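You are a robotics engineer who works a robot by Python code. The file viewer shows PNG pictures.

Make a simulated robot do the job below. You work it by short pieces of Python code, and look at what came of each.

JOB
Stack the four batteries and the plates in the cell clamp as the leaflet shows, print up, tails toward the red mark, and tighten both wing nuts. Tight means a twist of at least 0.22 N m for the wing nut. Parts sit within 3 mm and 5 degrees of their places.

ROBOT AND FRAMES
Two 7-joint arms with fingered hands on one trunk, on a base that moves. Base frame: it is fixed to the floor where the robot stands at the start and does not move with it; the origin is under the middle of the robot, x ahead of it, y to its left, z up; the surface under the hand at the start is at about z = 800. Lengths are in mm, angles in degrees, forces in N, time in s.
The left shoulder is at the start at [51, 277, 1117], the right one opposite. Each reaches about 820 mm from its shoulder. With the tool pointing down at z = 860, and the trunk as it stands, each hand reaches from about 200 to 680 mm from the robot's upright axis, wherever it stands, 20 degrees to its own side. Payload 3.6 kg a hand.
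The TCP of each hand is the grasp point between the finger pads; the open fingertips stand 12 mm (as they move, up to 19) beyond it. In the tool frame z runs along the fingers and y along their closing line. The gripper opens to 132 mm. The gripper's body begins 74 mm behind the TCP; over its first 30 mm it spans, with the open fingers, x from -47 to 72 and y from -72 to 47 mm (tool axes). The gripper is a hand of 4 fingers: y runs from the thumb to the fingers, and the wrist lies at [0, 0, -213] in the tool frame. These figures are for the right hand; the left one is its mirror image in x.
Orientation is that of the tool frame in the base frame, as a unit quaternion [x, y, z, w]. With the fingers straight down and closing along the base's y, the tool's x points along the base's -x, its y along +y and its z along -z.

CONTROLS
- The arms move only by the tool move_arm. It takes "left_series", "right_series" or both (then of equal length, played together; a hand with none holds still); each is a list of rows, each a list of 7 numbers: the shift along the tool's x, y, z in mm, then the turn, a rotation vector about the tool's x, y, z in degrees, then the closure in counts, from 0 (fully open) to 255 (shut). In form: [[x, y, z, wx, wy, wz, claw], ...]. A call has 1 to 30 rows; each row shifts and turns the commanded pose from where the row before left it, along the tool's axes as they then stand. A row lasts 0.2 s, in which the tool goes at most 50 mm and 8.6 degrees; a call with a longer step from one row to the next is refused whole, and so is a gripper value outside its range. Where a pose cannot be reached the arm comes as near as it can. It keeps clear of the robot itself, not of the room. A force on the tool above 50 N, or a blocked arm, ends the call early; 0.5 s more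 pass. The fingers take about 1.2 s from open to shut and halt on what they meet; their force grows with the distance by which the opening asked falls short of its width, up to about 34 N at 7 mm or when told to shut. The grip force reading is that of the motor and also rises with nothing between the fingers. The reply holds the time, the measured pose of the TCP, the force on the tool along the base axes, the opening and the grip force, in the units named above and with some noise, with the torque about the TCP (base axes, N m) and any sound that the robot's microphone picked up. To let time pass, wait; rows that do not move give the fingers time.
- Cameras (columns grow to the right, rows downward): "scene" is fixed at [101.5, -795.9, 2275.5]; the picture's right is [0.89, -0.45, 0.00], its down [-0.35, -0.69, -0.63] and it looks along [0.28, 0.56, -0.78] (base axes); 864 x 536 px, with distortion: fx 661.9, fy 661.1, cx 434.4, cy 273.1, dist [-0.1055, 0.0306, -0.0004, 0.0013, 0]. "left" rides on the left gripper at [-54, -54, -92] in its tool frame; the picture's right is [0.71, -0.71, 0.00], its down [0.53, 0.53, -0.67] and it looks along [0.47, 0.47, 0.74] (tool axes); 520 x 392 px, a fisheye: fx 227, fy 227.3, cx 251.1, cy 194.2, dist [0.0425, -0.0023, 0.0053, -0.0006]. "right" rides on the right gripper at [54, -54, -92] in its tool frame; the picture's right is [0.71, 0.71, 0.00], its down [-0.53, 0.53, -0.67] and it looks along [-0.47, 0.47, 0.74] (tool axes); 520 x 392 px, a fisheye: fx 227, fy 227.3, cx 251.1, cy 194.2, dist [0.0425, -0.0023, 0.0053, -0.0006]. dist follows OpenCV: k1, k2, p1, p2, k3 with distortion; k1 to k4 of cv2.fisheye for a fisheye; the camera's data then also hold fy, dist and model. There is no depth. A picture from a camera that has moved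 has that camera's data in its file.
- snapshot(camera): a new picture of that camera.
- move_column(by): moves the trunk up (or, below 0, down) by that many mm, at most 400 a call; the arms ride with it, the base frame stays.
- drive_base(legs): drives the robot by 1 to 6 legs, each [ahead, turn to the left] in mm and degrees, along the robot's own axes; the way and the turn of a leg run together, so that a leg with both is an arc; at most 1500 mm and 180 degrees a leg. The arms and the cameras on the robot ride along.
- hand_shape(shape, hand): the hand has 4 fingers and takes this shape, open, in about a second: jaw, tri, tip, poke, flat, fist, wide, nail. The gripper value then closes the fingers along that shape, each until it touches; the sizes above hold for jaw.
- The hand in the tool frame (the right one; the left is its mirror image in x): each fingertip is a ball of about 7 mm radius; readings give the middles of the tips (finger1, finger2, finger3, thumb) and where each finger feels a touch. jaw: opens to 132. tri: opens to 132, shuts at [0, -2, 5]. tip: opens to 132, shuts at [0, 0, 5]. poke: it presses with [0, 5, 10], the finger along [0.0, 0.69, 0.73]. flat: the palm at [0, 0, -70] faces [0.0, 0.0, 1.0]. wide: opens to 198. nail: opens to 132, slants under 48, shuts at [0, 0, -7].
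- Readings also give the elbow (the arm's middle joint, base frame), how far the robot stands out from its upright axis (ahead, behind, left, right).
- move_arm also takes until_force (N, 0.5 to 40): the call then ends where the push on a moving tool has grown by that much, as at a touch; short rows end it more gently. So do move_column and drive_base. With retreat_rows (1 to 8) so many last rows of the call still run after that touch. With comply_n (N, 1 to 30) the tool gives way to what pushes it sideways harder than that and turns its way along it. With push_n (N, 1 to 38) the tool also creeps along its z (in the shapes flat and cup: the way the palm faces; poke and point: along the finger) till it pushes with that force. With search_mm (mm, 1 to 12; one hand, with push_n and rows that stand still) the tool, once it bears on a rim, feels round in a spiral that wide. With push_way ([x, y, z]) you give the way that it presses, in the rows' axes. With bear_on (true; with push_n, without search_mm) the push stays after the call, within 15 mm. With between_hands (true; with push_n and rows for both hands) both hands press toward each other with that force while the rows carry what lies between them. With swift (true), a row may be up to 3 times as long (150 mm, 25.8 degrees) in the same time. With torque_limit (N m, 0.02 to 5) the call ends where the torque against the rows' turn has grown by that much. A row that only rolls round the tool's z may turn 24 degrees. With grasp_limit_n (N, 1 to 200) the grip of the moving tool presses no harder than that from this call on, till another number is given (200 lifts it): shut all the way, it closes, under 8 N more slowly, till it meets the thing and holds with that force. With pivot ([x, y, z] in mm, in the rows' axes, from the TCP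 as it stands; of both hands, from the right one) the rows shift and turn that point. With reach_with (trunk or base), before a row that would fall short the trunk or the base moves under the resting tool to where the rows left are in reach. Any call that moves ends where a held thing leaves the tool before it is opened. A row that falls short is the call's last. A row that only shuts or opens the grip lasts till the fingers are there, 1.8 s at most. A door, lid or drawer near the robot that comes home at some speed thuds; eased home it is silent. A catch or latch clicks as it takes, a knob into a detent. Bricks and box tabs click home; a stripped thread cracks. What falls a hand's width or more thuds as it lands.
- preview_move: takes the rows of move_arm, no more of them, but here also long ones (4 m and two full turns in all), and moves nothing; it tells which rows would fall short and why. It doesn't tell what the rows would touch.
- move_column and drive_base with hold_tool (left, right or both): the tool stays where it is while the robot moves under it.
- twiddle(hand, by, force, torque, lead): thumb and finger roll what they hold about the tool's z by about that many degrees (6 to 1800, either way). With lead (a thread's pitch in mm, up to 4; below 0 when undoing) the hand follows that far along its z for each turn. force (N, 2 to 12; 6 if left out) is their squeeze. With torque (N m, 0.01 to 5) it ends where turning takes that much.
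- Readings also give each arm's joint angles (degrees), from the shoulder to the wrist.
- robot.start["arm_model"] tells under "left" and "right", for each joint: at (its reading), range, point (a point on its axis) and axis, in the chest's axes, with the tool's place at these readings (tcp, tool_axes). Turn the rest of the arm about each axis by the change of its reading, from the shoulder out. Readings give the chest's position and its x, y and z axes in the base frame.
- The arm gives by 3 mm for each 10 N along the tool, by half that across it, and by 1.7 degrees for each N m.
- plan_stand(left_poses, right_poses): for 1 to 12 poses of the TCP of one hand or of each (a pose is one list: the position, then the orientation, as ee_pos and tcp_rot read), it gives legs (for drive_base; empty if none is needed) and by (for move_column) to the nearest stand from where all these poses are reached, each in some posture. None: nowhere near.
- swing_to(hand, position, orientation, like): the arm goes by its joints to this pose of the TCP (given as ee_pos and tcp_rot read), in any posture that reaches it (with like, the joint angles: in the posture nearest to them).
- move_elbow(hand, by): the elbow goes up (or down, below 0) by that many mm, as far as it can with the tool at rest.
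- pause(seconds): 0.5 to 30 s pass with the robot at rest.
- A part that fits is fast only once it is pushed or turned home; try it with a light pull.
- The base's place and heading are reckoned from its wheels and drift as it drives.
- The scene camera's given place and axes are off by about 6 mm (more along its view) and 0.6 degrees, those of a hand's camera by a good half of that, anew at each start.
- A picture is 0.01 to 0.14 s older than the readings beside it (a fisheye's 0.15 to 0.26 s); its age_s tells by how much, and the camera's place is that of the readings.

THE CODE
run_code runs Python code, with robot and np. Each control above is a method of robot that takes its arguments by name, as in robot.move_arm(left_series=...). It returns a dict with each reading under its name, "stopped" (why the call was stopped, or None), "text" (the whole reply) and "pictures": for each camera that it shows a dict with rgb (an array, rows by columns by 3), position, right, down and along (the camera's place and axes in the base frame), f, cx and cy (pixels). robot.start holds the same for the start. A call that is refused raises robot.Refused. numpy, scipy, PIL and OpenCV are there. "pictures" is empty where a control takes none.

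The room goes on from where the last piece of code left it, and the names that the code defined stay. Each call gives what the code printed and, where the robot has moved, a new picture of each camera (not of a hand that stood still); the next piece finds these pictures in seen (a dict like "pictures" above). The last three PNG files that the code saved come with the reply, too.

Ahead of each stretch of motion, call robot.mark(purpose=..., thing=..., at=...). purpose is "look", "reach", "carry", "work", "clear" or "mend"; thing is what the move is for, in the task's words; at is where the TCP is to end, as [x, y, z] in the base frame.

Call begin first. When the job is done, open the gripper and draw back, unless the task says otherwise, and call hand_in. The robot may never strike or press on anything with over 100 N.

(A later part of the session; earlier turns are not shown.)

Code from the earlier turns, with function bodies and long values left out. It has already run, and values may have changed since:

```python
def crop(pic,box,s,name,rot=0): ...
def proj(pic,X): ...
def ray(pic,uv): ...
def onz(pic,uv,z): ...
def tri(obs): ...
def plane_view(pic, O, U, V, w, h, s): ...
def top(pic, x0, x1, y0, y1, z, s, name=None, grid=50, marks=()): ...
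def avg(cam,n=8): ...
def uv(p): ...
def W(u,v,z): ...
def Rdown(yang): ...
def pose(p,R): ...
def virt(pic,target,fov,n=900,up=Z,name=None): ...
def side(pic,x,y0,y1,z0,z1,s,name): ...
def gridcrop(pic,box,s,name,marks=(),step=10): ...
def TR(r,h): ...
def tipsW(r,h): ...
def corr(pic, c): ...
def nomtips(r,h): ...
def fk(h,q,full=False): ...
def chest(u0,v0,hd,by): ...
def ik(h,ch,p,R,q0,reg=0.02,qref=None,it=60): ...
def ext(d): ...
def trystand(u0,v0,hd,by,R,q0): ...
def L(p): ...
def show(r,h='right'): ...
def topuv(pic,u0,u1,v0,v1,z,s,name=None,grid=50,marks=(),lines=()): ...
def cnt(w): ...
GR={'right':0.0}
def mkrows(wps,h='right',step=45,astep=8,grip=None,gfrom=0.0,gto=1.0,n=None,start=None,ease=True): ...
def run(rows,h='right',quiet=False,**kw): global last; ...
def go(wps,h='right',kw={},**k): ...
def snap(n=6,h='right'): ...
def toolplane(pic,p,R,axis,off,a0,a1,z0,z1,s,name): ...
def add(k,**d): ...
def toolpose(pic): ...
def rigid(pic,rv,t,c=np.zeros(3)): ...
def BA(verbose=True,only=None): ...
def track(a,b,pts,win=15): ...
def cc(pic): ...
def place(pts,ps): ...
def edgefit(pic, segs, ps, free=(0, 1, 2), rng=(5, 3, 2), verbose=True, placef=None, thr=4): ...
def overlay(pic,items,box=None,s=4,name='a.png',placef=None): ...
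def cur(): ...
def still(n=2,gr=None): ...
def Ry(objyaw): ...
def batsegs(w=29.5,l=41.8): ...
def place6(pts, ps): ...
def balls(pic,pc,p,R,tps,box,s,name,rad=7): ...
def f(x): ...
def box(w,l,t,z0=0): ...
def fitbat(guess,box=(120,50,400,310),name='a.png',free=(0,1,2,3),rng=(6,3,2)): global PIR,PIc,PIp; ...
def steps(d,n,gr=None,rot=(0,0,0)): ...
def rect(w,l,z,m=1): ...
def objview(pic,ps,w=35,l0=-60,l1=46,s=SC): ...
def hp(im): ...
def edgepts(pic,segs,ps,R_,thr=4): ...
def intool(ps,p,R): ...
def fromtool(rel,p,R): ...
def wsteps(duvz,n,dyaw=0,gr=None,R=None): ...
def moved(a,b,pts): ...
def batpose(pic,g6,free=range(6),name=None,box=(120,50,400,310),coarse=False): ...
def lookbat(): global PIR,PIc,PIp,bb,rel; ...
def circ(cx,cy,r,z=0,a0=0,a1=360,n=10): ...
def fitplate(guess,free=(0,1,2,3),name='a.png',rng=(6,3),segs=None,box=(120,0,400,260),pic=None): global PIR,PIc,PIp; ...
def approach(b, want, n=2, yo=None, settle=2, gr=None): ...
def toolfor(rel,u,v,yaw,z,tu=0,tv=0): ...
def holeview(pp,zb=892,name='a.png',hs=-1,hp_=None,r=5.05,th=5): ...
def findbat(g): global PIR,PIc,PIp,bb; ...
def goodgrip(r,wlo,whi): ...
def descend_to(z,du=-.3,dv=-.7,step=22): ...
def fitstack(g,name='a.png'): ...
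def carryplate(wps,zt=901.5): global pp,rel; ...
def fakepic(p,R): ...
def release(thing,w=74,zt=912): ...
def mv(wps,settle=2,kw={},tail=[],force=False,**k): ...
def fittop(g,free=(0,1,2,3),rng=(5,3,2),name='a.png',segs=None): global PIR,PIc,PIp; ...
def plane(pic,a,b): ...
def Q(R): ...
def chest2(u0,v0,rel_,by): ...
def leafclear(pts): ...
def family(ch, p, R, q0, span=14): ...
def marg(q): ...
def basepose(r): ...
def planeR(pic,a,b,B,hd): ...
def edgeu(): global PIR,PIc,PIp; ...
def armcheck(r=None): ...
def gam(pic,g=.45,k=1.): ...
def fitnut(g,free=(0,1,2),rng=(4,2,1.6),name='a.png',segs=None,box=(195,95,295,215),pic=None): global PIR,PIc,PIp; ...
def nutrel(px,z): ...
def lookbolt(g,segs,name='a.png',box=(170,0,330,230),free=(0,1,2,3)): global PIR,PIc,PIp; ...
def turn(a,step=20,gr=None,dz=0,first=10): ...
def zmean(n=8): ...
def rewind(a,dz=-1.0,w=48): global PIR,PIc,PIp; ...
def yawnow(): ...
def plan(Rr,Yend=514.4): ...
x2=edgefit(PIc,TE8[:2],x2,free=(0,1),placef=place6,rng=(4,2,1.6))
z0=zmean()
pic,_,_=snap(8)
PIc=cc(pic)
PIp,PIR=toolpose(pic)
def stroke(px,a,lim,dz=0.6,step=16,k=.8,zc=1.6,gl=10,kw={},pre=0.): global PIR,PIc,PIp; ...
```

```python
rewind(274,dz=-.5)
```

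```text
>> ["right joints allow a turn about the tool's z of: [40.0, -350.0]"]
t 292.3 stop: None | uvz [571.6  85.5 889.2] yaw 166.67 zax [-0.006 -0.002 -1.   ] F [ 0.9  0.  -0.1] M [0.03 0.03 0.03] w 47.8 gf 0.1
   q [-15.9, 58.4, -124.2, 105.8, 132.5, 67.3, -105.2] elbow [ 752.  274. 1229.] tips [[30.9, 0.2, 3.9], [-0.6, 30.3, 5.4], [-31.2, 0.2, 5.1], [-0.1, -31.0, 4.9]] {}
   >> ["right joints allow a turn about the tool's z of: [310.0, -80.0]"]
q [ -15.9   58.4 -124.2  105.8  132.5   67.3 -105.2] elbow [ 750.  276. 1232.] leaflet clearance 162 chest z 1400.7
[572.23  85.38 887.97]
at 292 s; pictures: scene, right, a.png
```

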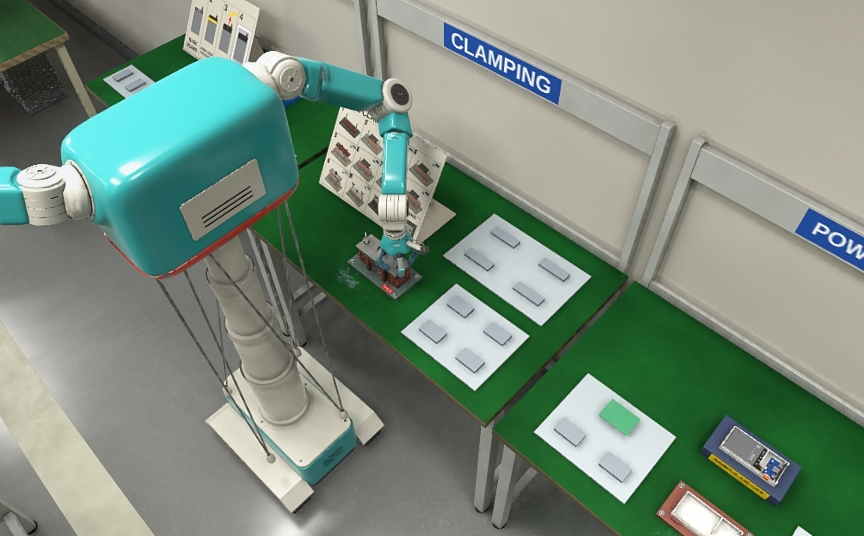

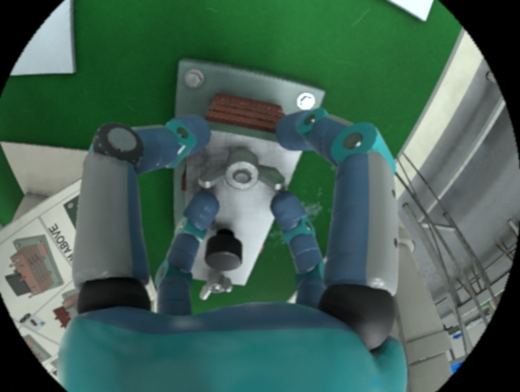

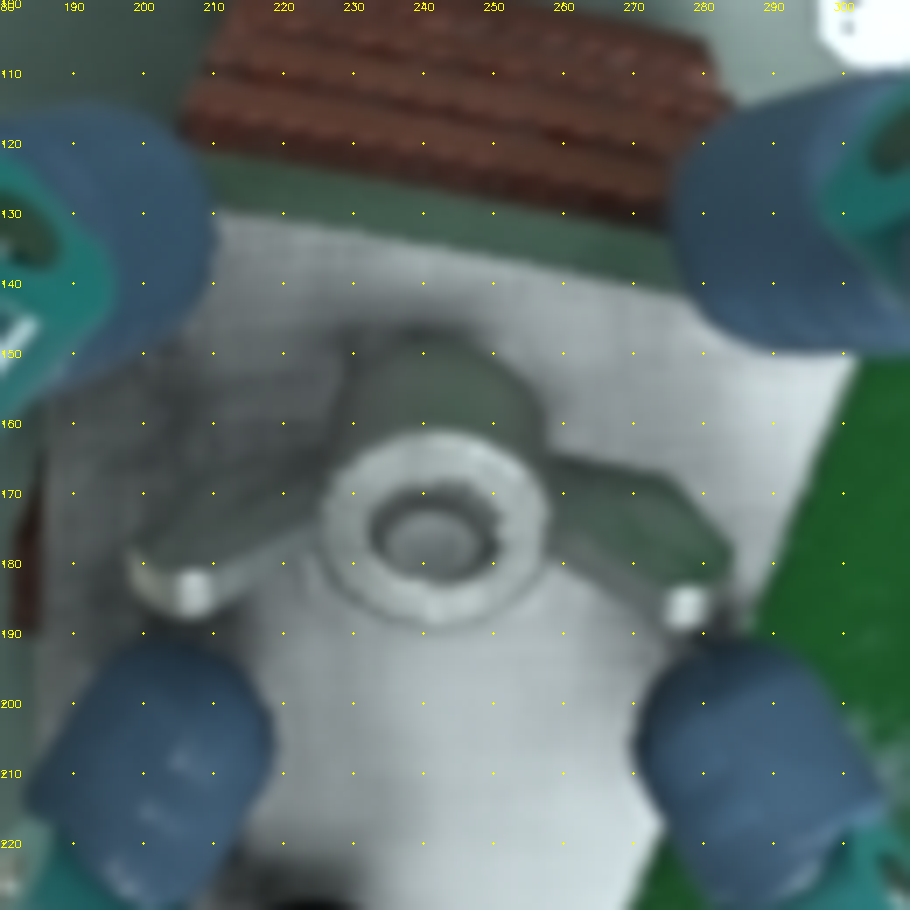

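```python
r=stroke([241.3,177],275,0.10,dz=0,step=17,zc=-1.5,pre=-1.2)
if r['stopped'] is None: rewind(275,dz=0)
```

```text
offset [-0.41 -1.03]
t 294.7 stop: None | uvz [572.1  85.4 889.5] yaw 166.67 zax [-0.006 -0.002 -1.   ] F [-1.9  1.1  0.1] M [-0.03 -0.02 -0.03] w 13.2 gf 7.0
   q [-15.9, 58.5, -124.2, 105.8, 132.3, 67.2, -105.0] elbow [ 749.  274. 1230.] tips [[14.7, -0.4, 5.6], [-0.7, 10.3, 5.0], [-11.1, -0.5, 5.1], [0.1, -14.6, 4.8]] {'right_touch': [[9.7, -1.7, 6.0], [0.9, 6.9, 4.7], [-7.4, -1.4, 4.6], [0.3, -10.5, 5.3]]}
   >> ["right joints allow a turn about the tool's z of: [310.0, -80.0]"]
t 299.3 stop: None | uvz [571.   84.9 888.4] yaw 251.58 zax [-0.004  0.    -1.   ] F [-1.2 -2.4  0.8] M [-0.07  0.04  0.01] w 14.2 gf 9.6
   q [-55.3, 62.2, -69.7, 105.7, 126.7, 41.1, 144.3] elbow [ 736.  157. 1330.] tips [[13.4, -0.3, 5.0], [0.0, 11.5, 4.8], [-11.1, -0.5, 5.1], [0.5, -13.1, 4.0]] {'right_touch': [[9.7, 0.0, 4.6], [0.8, 6.8, 4.9], [-7.1, 1.2, 5.2], [-1.6, -9.5, 3.8]]}
   >> ["right joints allow a turn about the tool's z of: [40.0, -350.0]"]
[571.32  85.06 887.25] [571.73  81.93 887.85] turned 275.0
q [-55.3  62.2 -69.7 105.7 126.7  41.1 144.3] elbow [ 735.  156. 1330.] leaflet clearance 219 chest z 1399.2
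   >> ["right joints allow a turn about the tool's z of: [40.0, -350.0]"]
t 303.7 stop: None | uvz [573.2  85.8 889.7] yaw 166.84 zax [-0.002 -0.001 -1.   ] F [ 0.3  1.1 -0.4] M [ 0.02 -0.02  0.  ] w 47.5 gf 0.1
   q [-15.8, 58.6, -124.4, 105.7, 132.3, 67.2, -105.0] elbow [ 749.  277. 1231.] tips [[30.9, -0.1, 4.7], [-0.4, 30.1, 6.1], [-31.3, -0.1, 4.5], [-0.2, -30.4, 4.9]] {}
   >> ["right joints allow a turn about the tool's z of: [310.0, -80.0]"]
q [ -15.8   58.6 -124.4  105.7  132.3   67.2 -105. ] elbow [ 751.  276. 1233.] leaflet clearance 161 chest z 1400.8
[573.23  85.93 889.27]
at 304 s; pictures: scene, a.png
```

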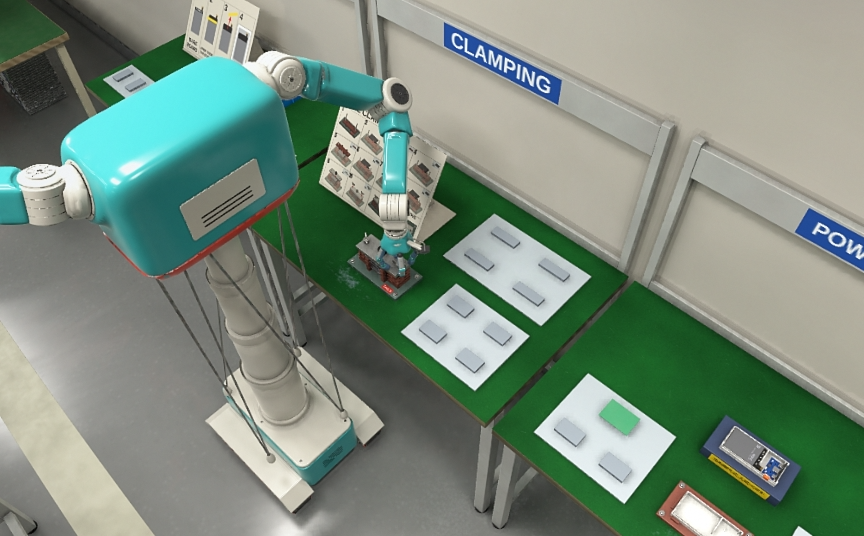

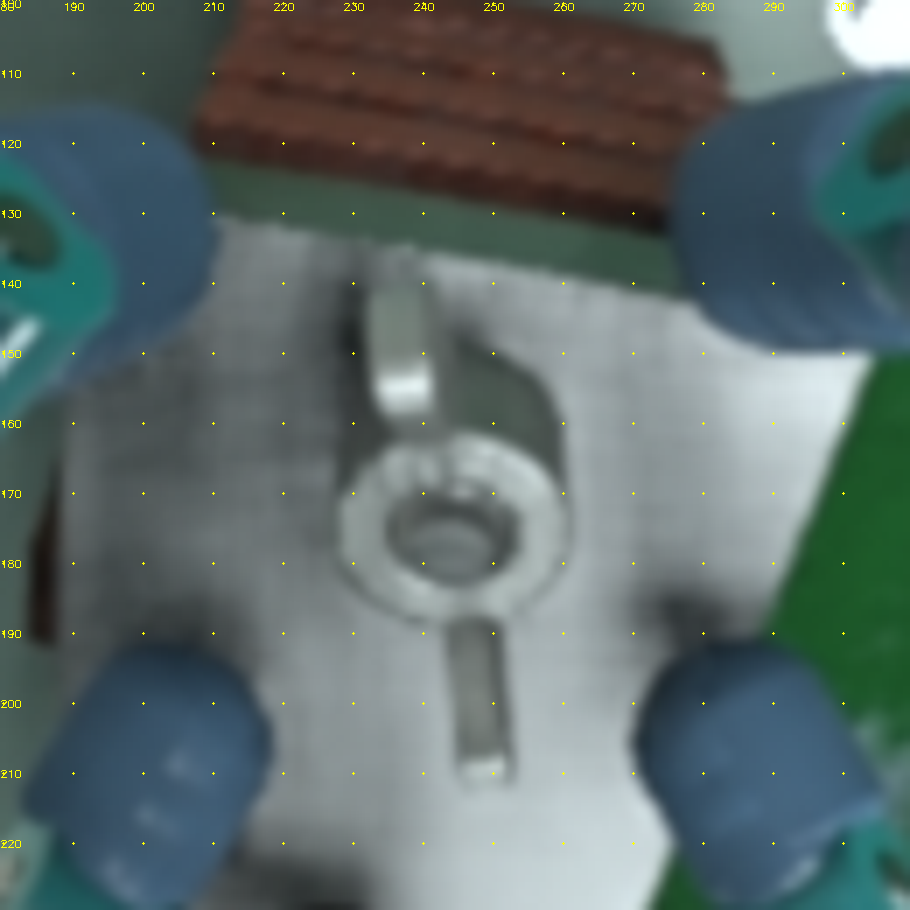

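```python
run([[0,0,-.6,0,0,-8,GR['right']]],quiet=True)
r=stroke([244,178.3],290,0.09,dz=0,step=11.2,zc=-1.5,k=.5)
```

```text
>> ["right joints allow a turn about the tool's z of: [320.0, -70.0]"]
offset [-0.06  0.45]
t 306.4 stop: None | uvz [572.7  86.1 889.3] yaw 174.57 zax [-0.003 -0.003 -1.   ] F [-0.3  2.2 -0.1] M [ 0.01  0.02 -0.01] w 12.3 gf 7.5
   q [-16.6, 59.0, -123.2, 106.0, 132.0, 66.8, -113.5] elbow [ 749.  273. 1236.] tips [[15.0, -0.9, 4.8], [-0.1, 10.9, 4.7], [-11.8, 0.1, 4.1], [1.0, -13.6, 4.6]] {'right_touch': [[10.8, -1.7, 4.8], [2.1, 6.5, 5.2], [-6.3, -1.3, 5.5], [2.2, -9.4, 5.6]]}
   >> ["right joints allow a turn about the tool's z of: [320.0, -70.0]"]
t 312.9 stop: None | uvz [571.1  83.9 888.7] yaw 244.82 zax [-0.005 -0.008 -1.   ] F [-2.5 -1.6  0.3] M [-0.01  0.04  0.06] w 14.0 gf 10.0
   q [-54.3, 62.4, -70.8, 106.0, 127.6, 41.7, 151.0] elbow [ 738.  161. 1329.] tips [[14.6, 0.8, 3.8], [-0.1, 10.9, 4.7], [-11.8, 0.1, 4.1], [1.0, -13.6, 4.6]] {'right_touch': [[9.9, -1.6, 3.8], [0.9, 6.5, 5.2], [-8.1, 0.4, 5.0], [0.9, -9.5, 4.8]]}
   >> ["right joints allow a turn about the tool's z of: [30.0, -360.0]"]
[572.4   84.91 889.12] [571.71  83.1  888.12] turned 289.9
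q [-54.3  62.4 -70.8 106.  127.6  41.7 151. ] elbow [ 738.  159. 1329.] leaflet clearance 218 chest z 1401.0
at 313 s; pictures: scene, right, a.png
```

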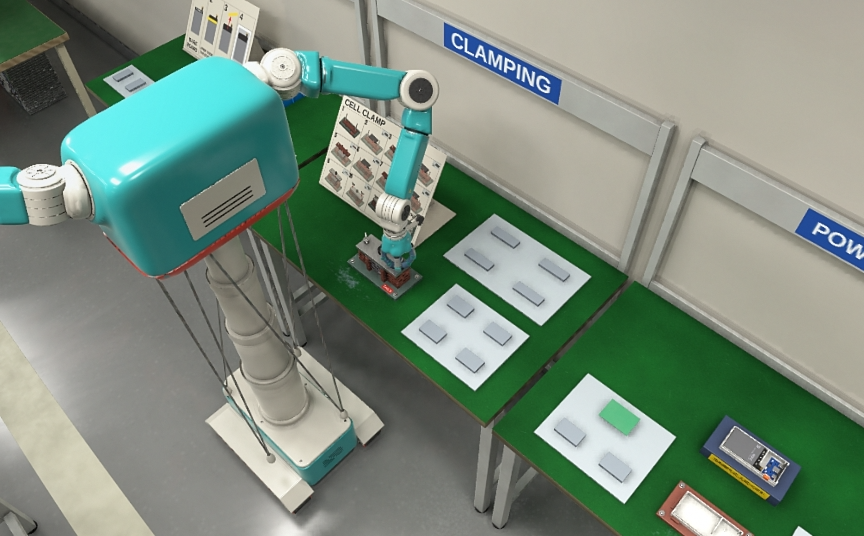

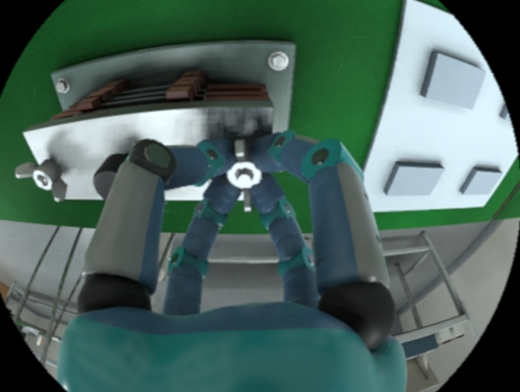

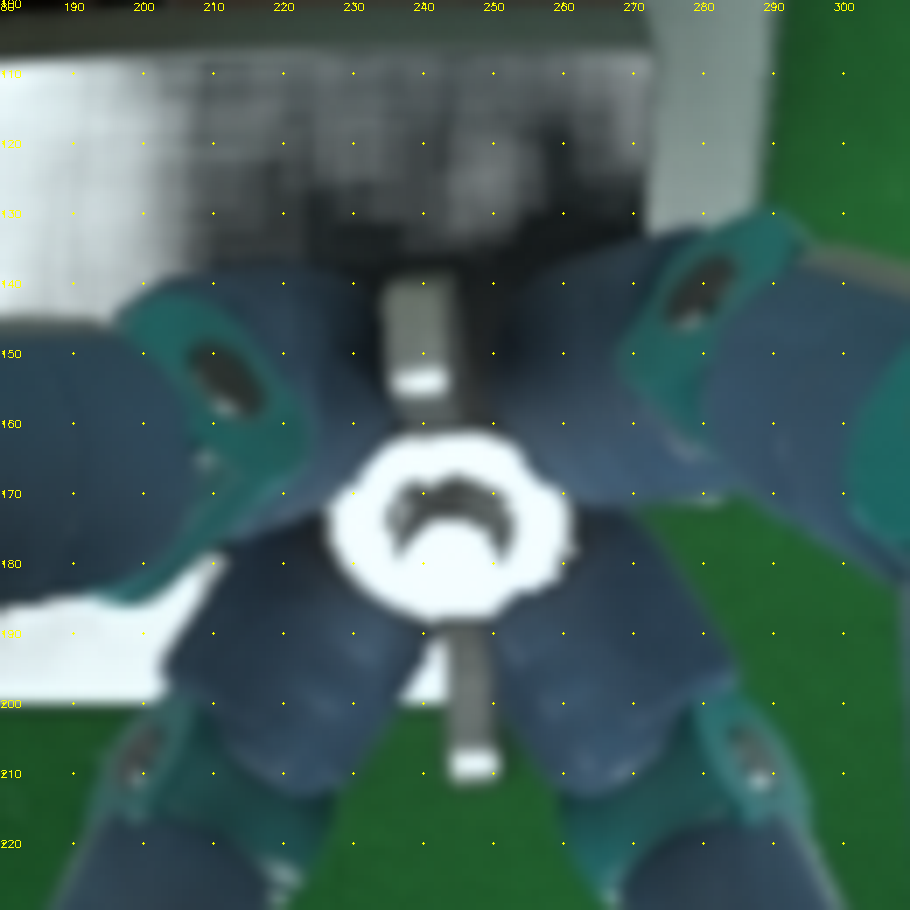

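```python
rewind(277,dz=-.7)
TE9=[((-14,-80.3,0),(18,-80.3,0)),((-29.8,-78,0),(-29.8,-60,0)),((29.8,-55,0),(29.8,-40,0))]
x6=edgefit(PIc,TE9,x2,free=(0,1),placef=place6,rng=(5,3,2))
overlay(PIc,[(TE9+circ(0,-66.3,8.65,0,n=16)+circ(0,-66.3,3,15.7)+circ(0,0,12.7,22)+rect(29.8,80.3,0),x6)],(170,100,320,310),5,'b.png',place6)
```

```text
>> ["right joints allow a turn about the tool's z of: [30.0, -360.0]"]
t 317.5 stop: None | uvz [572.2  85.9 890.9] yaw 161.86 zax [-0.005 -0.004 -1.   ] F [ 0.1 -0.  -1.5] M [-0.02 -0.   -0.02] w 47.8 gf 0.0
   q [-16.5, 58.9, -123.6, 106.2, 132.1, 67.1, -100.8] elbow [ 750.  274. 1232.] tips [[30.8, -0.6, 4.6], [0.4, 31.1, 5.0], [-29.9, 0.1, 5.1], [-0.3, -31.2, 4.7]] {}
   >> ["right joints allow a turn about the tool's z of: [310.0, -80.0]"]
q [ -16.5   58.9 -123.6  106.2  132.1   67.1 -100.8] elbow [ 750.  273. 1233.] leaflet clearance 163 chest z 1398.9
[572.58  83.82 890.49]
fit [572.9  151.45   0.06 874.8    0.     0.  ] n 32 / 32 med 0.15 [-0.0, 0.2, -0.3]
at 318 s; pictures: scene, right, a.png, b.png
```

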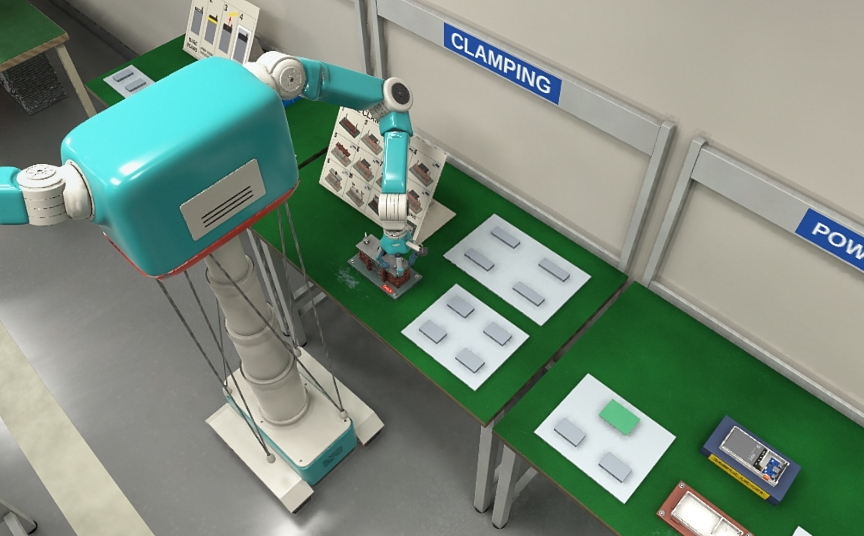

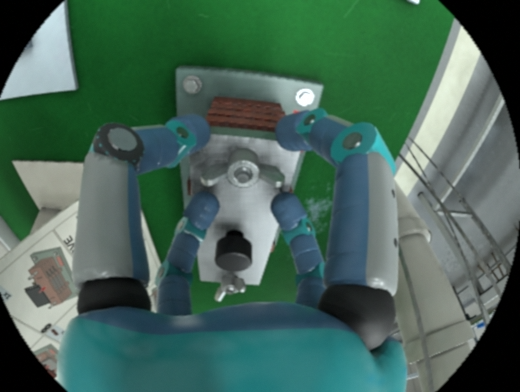

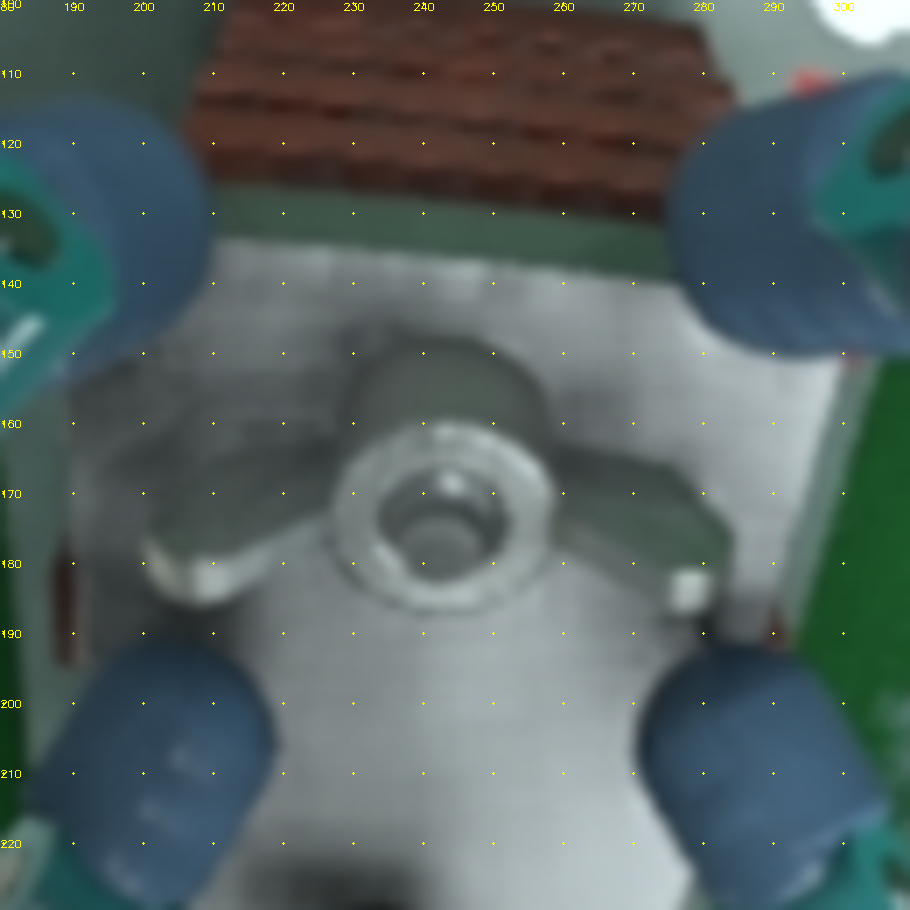

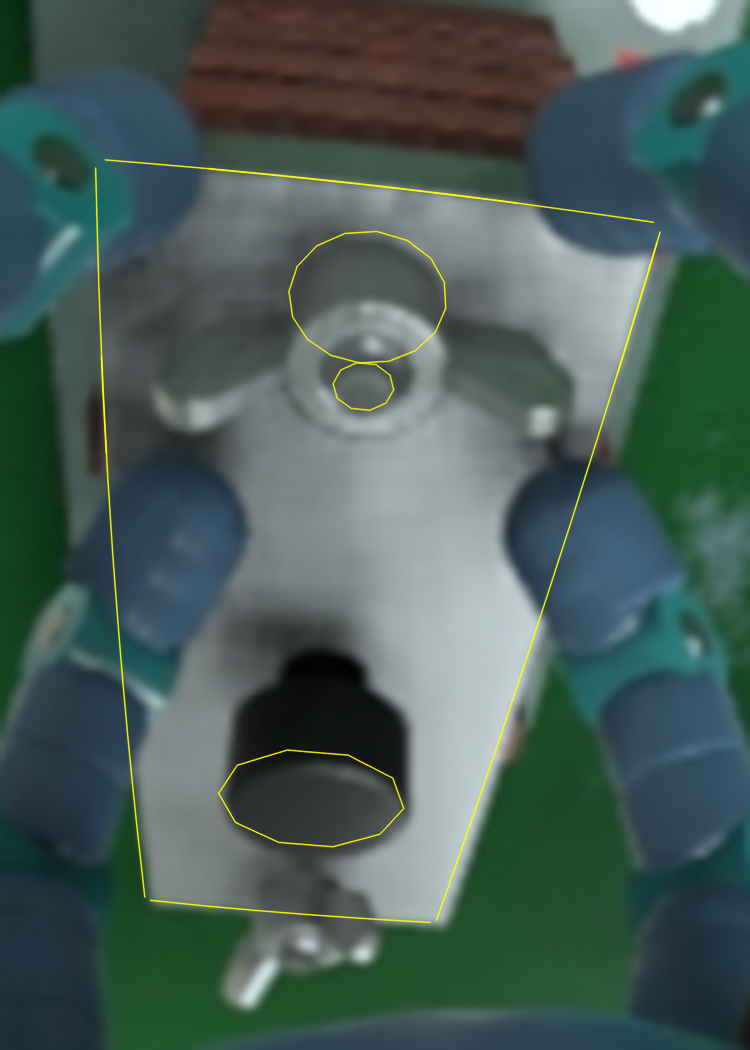

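```python
r=stroke([242.4,178],270,0.09,dz=0,step=10.5,zc=-2.8,k=.9)
```

```text
offset [ 0.28 -0.9 ]
t 319.8 stop: None | uvz [572.2  84.5 891.4] yaw 161.7 zax [-0.003 -0.003 -1.   ] F [-0.5  0.1  0.1] M [ 0.01 -0.01  0.04] w 12.3 gf 10.0
   q [-16.5, 58.9, -123.5, 105.9, 132.0, 66.9, -100.5] elbow [ 750.  274. 1232.] tips [[13.5, -0.9, 6.0], [-0.1, 11.3, 4.9], [-11.1, -0.5, 5.1], [-0.3, -12.8, 5.0]] {'right_touch': [[8.7, -1.0, 5.9], [1.4, 6.8, 4.3], [-7.9, -1.1, 5.4], [1.3, -9.7, 4.9]]}
   >> ["right joints allow a turn about the tool's z of: [310.0, -80.0]"]
t 326.3 stop: None | uvz [572.3  84.2 890.5] yaw 252.06 zax [-0.006 -0.003 -1.   ] F [-1.1 -3.   0.7] M [-0.02 -0.02  0.04] w 12.0 gf 10.2
   q [-53.7, 62.9, -71.9, 106.0, 126.8, 41.9, 145.2] elbow [ 739.  162. 1327.] tips [[12.3, 0.1, 4.9], [-0.1, 11.3, 4.9], [-11.1, -0.5, 5.1], [0.0, -12.2, 4.5]] {'right_touch': [[8.8, 0.2, 4.8], [1.1, 8.1, 4.6], [-8.3, -0.5, 5.3], [-1.5, -7.6, 4.9]]}
   >> ["right joints allow a turn about the tool's z of: [40.0, -350.0]"]
[571.47  83.56 888.72] [573.51  84.7  888.38] turned 269.8
q [-53.7  62.9 -71.9 106.  126.8  41.9 145.2] elbow [ 740.  162. 1329.] leaflet clearance 217 chest z 1401.0
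at 326 s; pictures: scene, right, a.png
```

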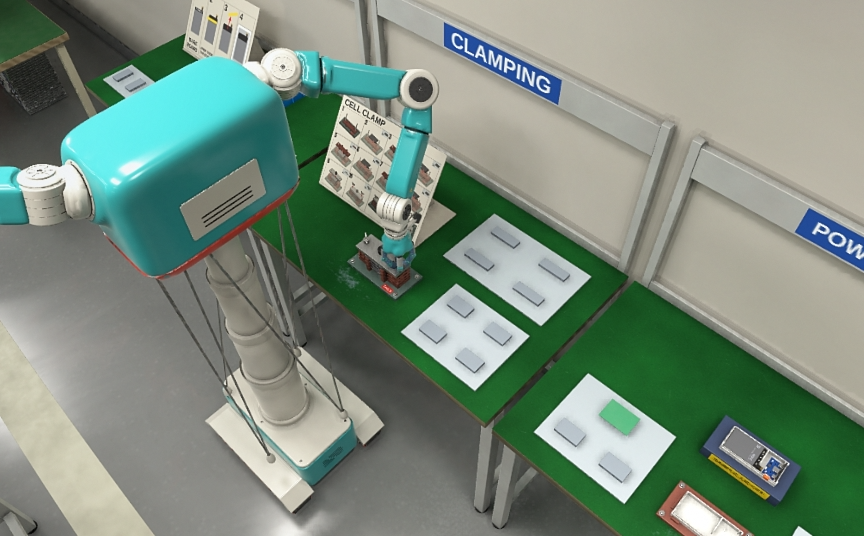

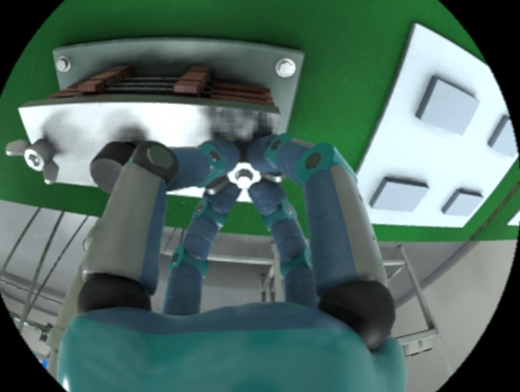

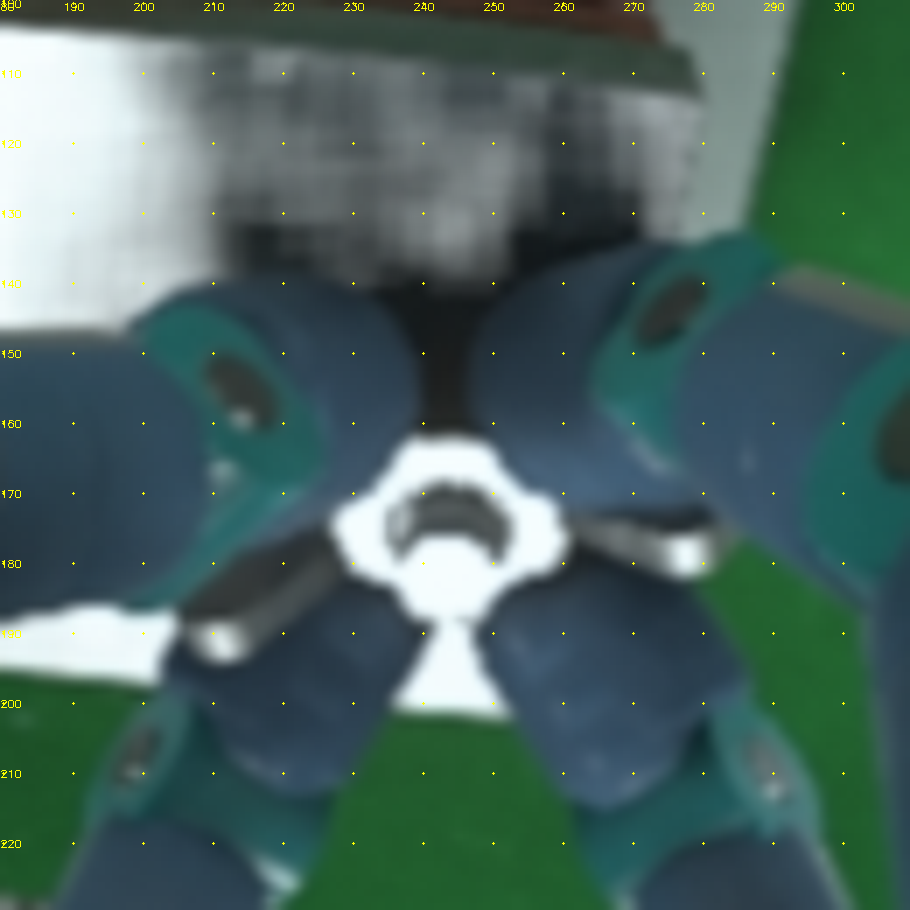

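```python
pic,_,_=snap(16);PIc=cc(pic);PIp,PIR=toolpose(pic)
CKa=[((55.2,-95,-12),(55.2,95,-12)),((15,-100.3,-12),(52,-100.3,-12)),((25,100.3,-12),(52,100.3,-12))]
cb=edgefit(PIc,CKa,np.array([572.8,151,.2,822.7,0,0]),free=(0,1,2),placef=place6,rng=(5,3,2))
TPa=[((29.8,-77,0),(29.8,77,0)),((14,-80.3,0),(28,-80.3,0)),((15,80.3,0),(28,80.3,0)),((-29.8,-25,0),(-29.8,-38,0)),((-29.8,-70,0),(-29.8,-63,0)),((-29.8,40,0),(-29.8,62,0))]
tq=edgefit(PIc,TPa,np.r_[cb[:3],874.8,0,0],free=(0,1,2,3),placef=place6,rng=(4,2))
tq2=edgefit(PIc,TPa,tq,free=(0,1,2,3,4),placef=place6,rng=(2,2))
overlay(PIc,[(CKa,cb),(TPa+circ(0,66.3,8.65,0,n=16)+circ(0,66.3,3,15.7),tq)],(0,30,320,220),5,'a.png',place6)
```

```text
fit [572.04 151.04   0.11 822.7    0.     0.  ] n 124 / 126 med 0.1 [-0.0, 0.1, -1.6]
fit [571.75 151.08   0.17 874.3    0.     0.  ] n 108 / 110 med 0.09 [-0.0, 0.0, -1.1, -0.1, 0.3, 0.1]
fit [571.76 151.03   0.43 874.31  -0.63   0.  ] n 109 / 110 med 0.1 [0.0, 0.3, -0.1, 0.1, 0.0, 0.4]
at 326 s; pictures: a.png
```

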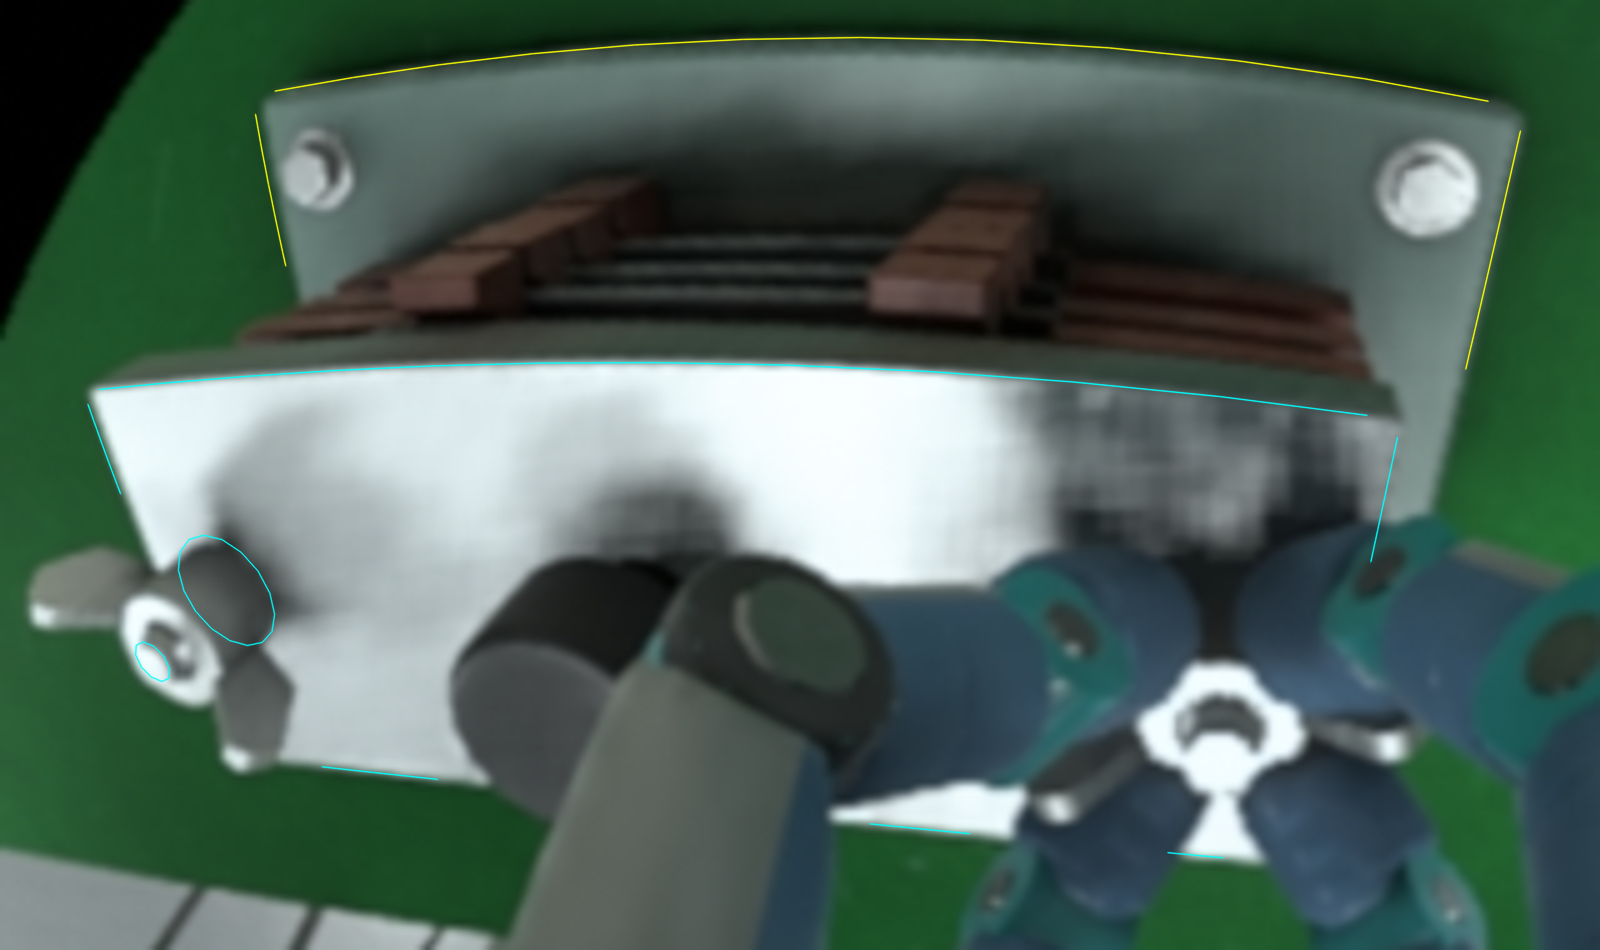

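```python
rewind(282,dz=0)
x6=edgefit(PIc,TE9,x6,free=(0,1),placef=place6,rng=(5,3,2))
overlay(PIc,[(TE9+circ(0,-66.3,8.65,0,n=16)+circ(0,-66.3,3,15.7)+rect(29.8,80.3,0),x6)],(170,100,320,310),5,'b.png',place6)
```

```text
>> ["right joints allow a turn about the tool's z of: [40.0, -350.0]"]
t 331.0 stop: None | uvz [572.4  84.1 892.5] yaw 174.0 zax [-0.002 -0.005 -1.   ] F [-0.2 -0.   0.7] M [-0.01  0.01 -0.02] w 47.8 gf 0.0
   q [-17.4, 59.4, -122.5, 106.2, 131.7, 66.5, -113.4] elbow [ 753.  270. 1238.] tips [[30.7, -0.4, 5.6], [-0.4, 31.1, 4.9], [-31.2, 0.3, 5.5], [0.8, -31.0, 5.0]] {}
   >> ["right joints allow a turn about the tool's z of: [320.0, -70.0]"]
q [ -17.4   59.4 -122.5  106.2  131.7   66.5 -113.4] elbow [ 753.  270. 1237.] leaflet clearance 163 chest z 1399.6
[573.38  83.55 889.91]
fit [573.08 152.03   0.06 874.8    0.     0.  ] n 32 / 32 med 0.2 [-0.0, 0.2, -0.3]
at 331 s; pictures: scene, right, a.png, b.png
```

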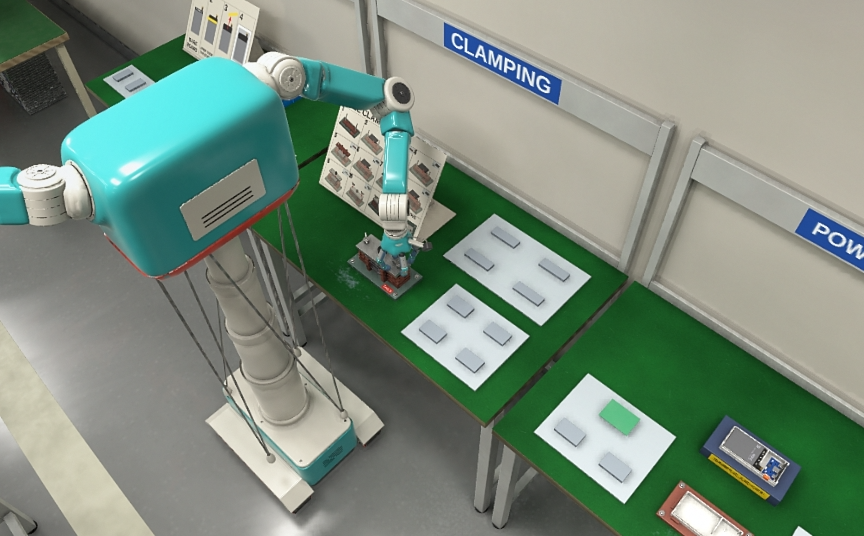

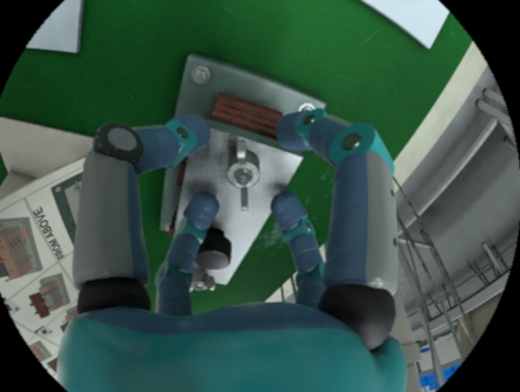

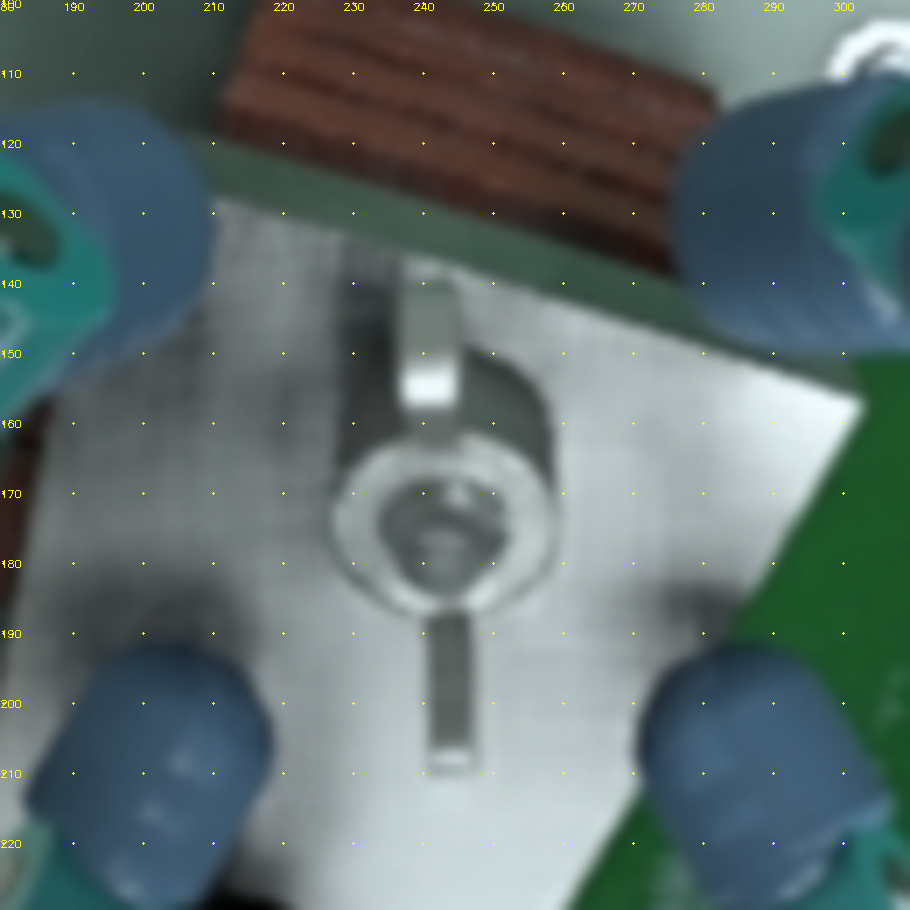

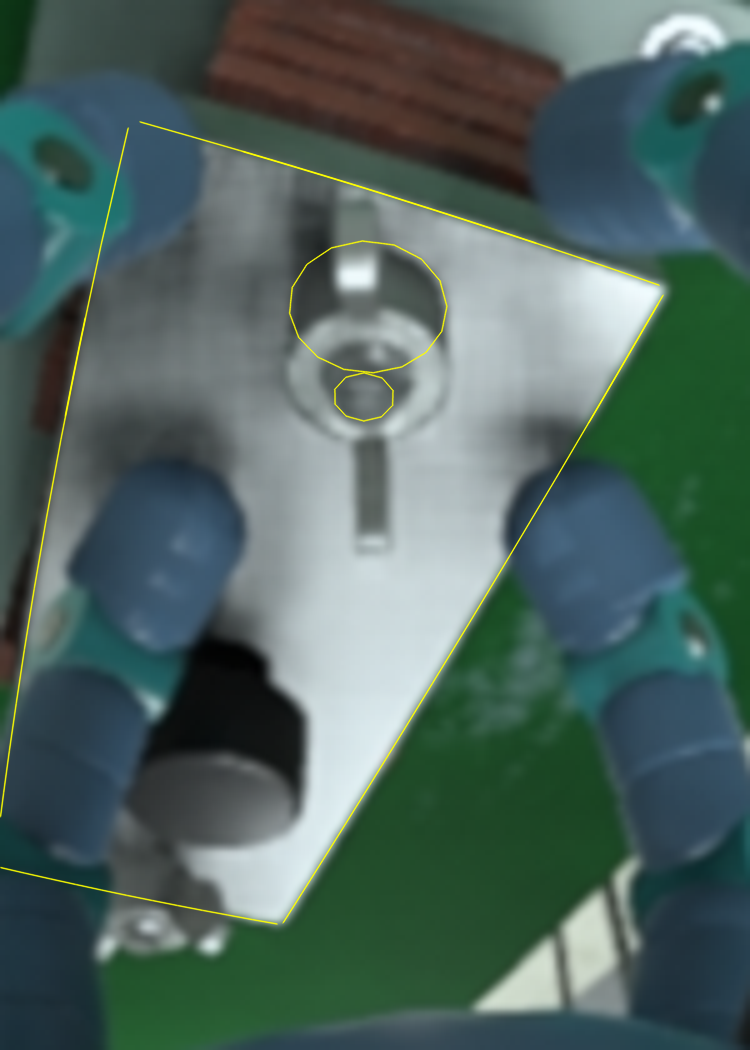

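```python
r=stroke([242.8,179.6],270,0.09,dz=0,step=10.5,zc=-3.2,k=.8,pre=.3)
```

```text
offset [-0.05 -0.3 ]
t 333.1 stop: None | uvz [572.5  83.7 892. ] yaw 173.92 zax [-0.002 -0.005 -1.   ] F [-0.2 -1.1  0.4] M [ 0.    0.   -0.02] w 11.4 gf 6.8
   q [-17.4, 59.4, -122.4, 106.1, 131.7, 66.4, -113.2] elbow [ 753.  270. 1238.] tips [[13.2, -0.2, 6.1], [0.1, 13.1, 4.6], [-13.6, 0.4, 5.0], [0.5, -13.8, 5.7]] {'right_touch': [[8.5, -0.3, 5.6], [-0.1, 8.3, 4.4], [-9.1, 0.3, 4.8], [-0.4, -9.0, 5.2]]}
   >> ["right joints allow a turn about the tool's z of: [320.0, -70.0]"]
t 340.0 stop: None | uvz [574.1  83.6 889.8] yaw 264.27 zax [-0.003 -0.003 -1.   ] F [ 0.9 -2.3  0.3] M [ 0.   -0.02  0.04] w 10.3 gf 10.6
   q [-52.9, 63.4, -73.3, 106.5, 126.9, 43.3, 133.4] elbow [ 739.  163. 1326.] tips [[11.9, 1.1, 6.0], [0.1, 13.1, 4.6], [-11.8, -0.4, 5.1], [-0.3, -11.0, 5.2]] {'right_touch': [[7.5, -1.0, 5.7], [0.3, 9.5, 5.0], [-8.0, 1.3, 5.3], [0.5, -7.6, 5.0]]}
   >> ["right joints allow a turn about the tool's z of: [50.0, -340.0]"]
[573.45  83.1  889.41] [573.83  82.98 889.4 ] turned 269.8
q [-52.9  63.4 -73.3 106.5 126.9  43.3 133.4] elbow [ 742.  165. 1326.] leaflet clearance 215 chest z 1399.1
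at 340 s; pictures: scene, right, a.png
```

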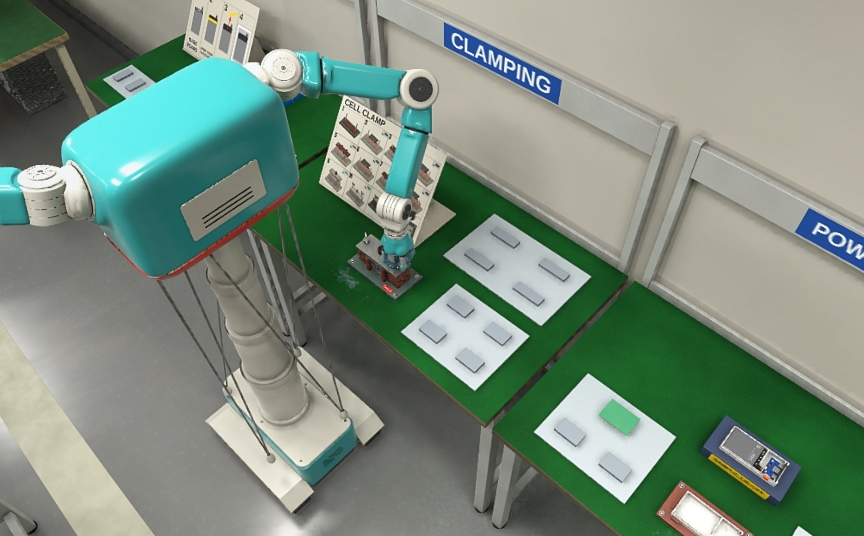

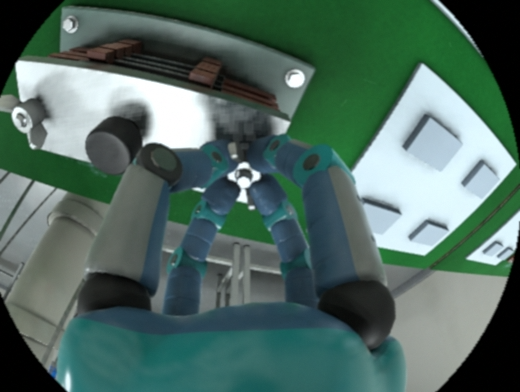

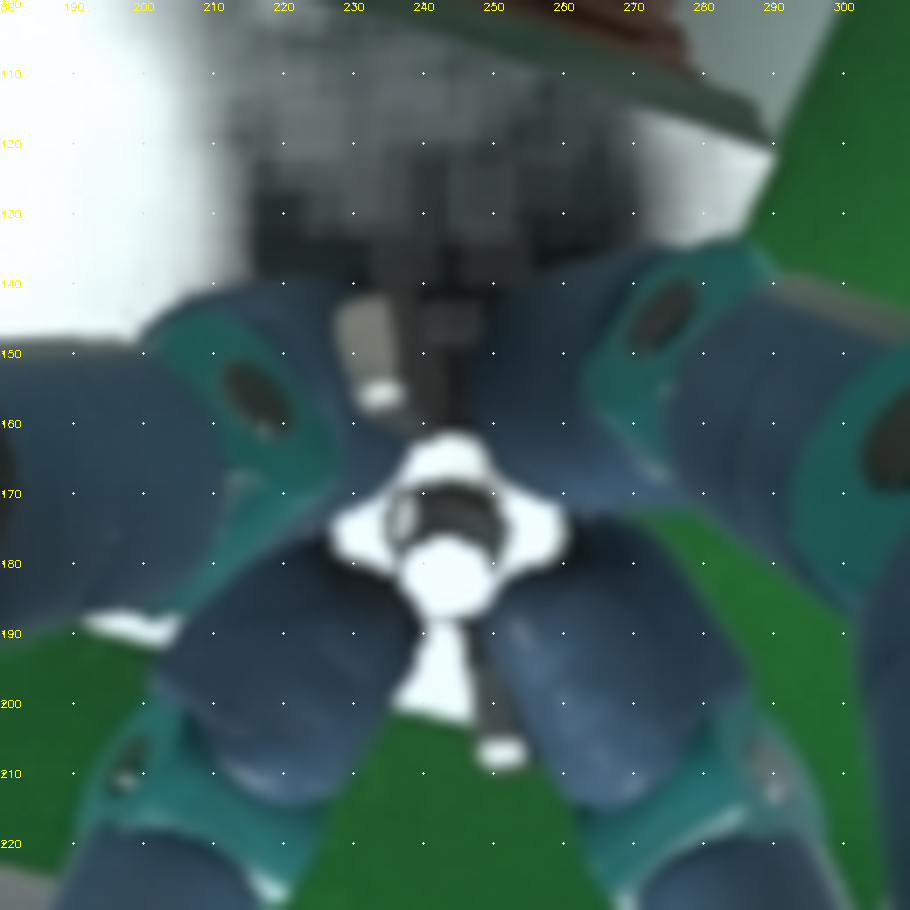

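```python
pic,_,_=snap(16);PIc=cc(pic);PIp,PIR=toolpose(pic)
cb=edgefit(PIc,CKa,cb,free=(0,1,2),placef=place6,rng=(5,3,2))
TPb=[((29.8,-77,0),(29.8,77,0)),((14,-80.3,0),(28,-80.3,0)),((15,80.3,0),(28,80.3,0)),((-29.8,-72,0),(-29.8,-66,0)),((-29.8,25,0),(-29.8,62,0))]
tq=edgefit(PIc,TPb,np.r_[cb[:3],874.8,0,0],free=(0,1,2,3),placef=place6,rng=(4,2))
tq2=edgefit(PIc,TPb,tq,free=(0,1,2,3,4),placef=place6,rng=(2,2))
overlay(PIc,[(CKa,cb),(TPb+circ(0,66.3,8.65,0,n=16)+circ(0,66.3,3,15.7),tq)],(0,0,320,220),5,'a.png',place6)
r=robot.pause(seconds=1.0);print(r['right_moment'],r['right_force'],[l for l in r['text'].split('\n') if 'mean' in l or 'sound' in l])
```

```text
fit [571.85 148.66   0.14 822.7    0.     0.  ] n 126 / 126 med 0.1 [-0.0, 0.1, -1.6]
fit [571.58 148.36   0.58 874.29   0.     0.  ] n 106 / 111 med 0.1 [0.0, 0.3, -0.2, 0.8, 0.1]
fit [571.74 148.72   0.79 874.78  -0.61   0.  ] n 106 / 111 med 0.09 [-0.0, 0.3, -0.2, 0.7, 0.1]
[0.0, -0.02, 0.07] [1.1, -1.5, 0.0] ['left_mean force: [0.06, 0.02, 0.2]', 'right_mean force: [2.39, -1.81, -0.08]']
at 341 s; pictures: scene, a.png
```

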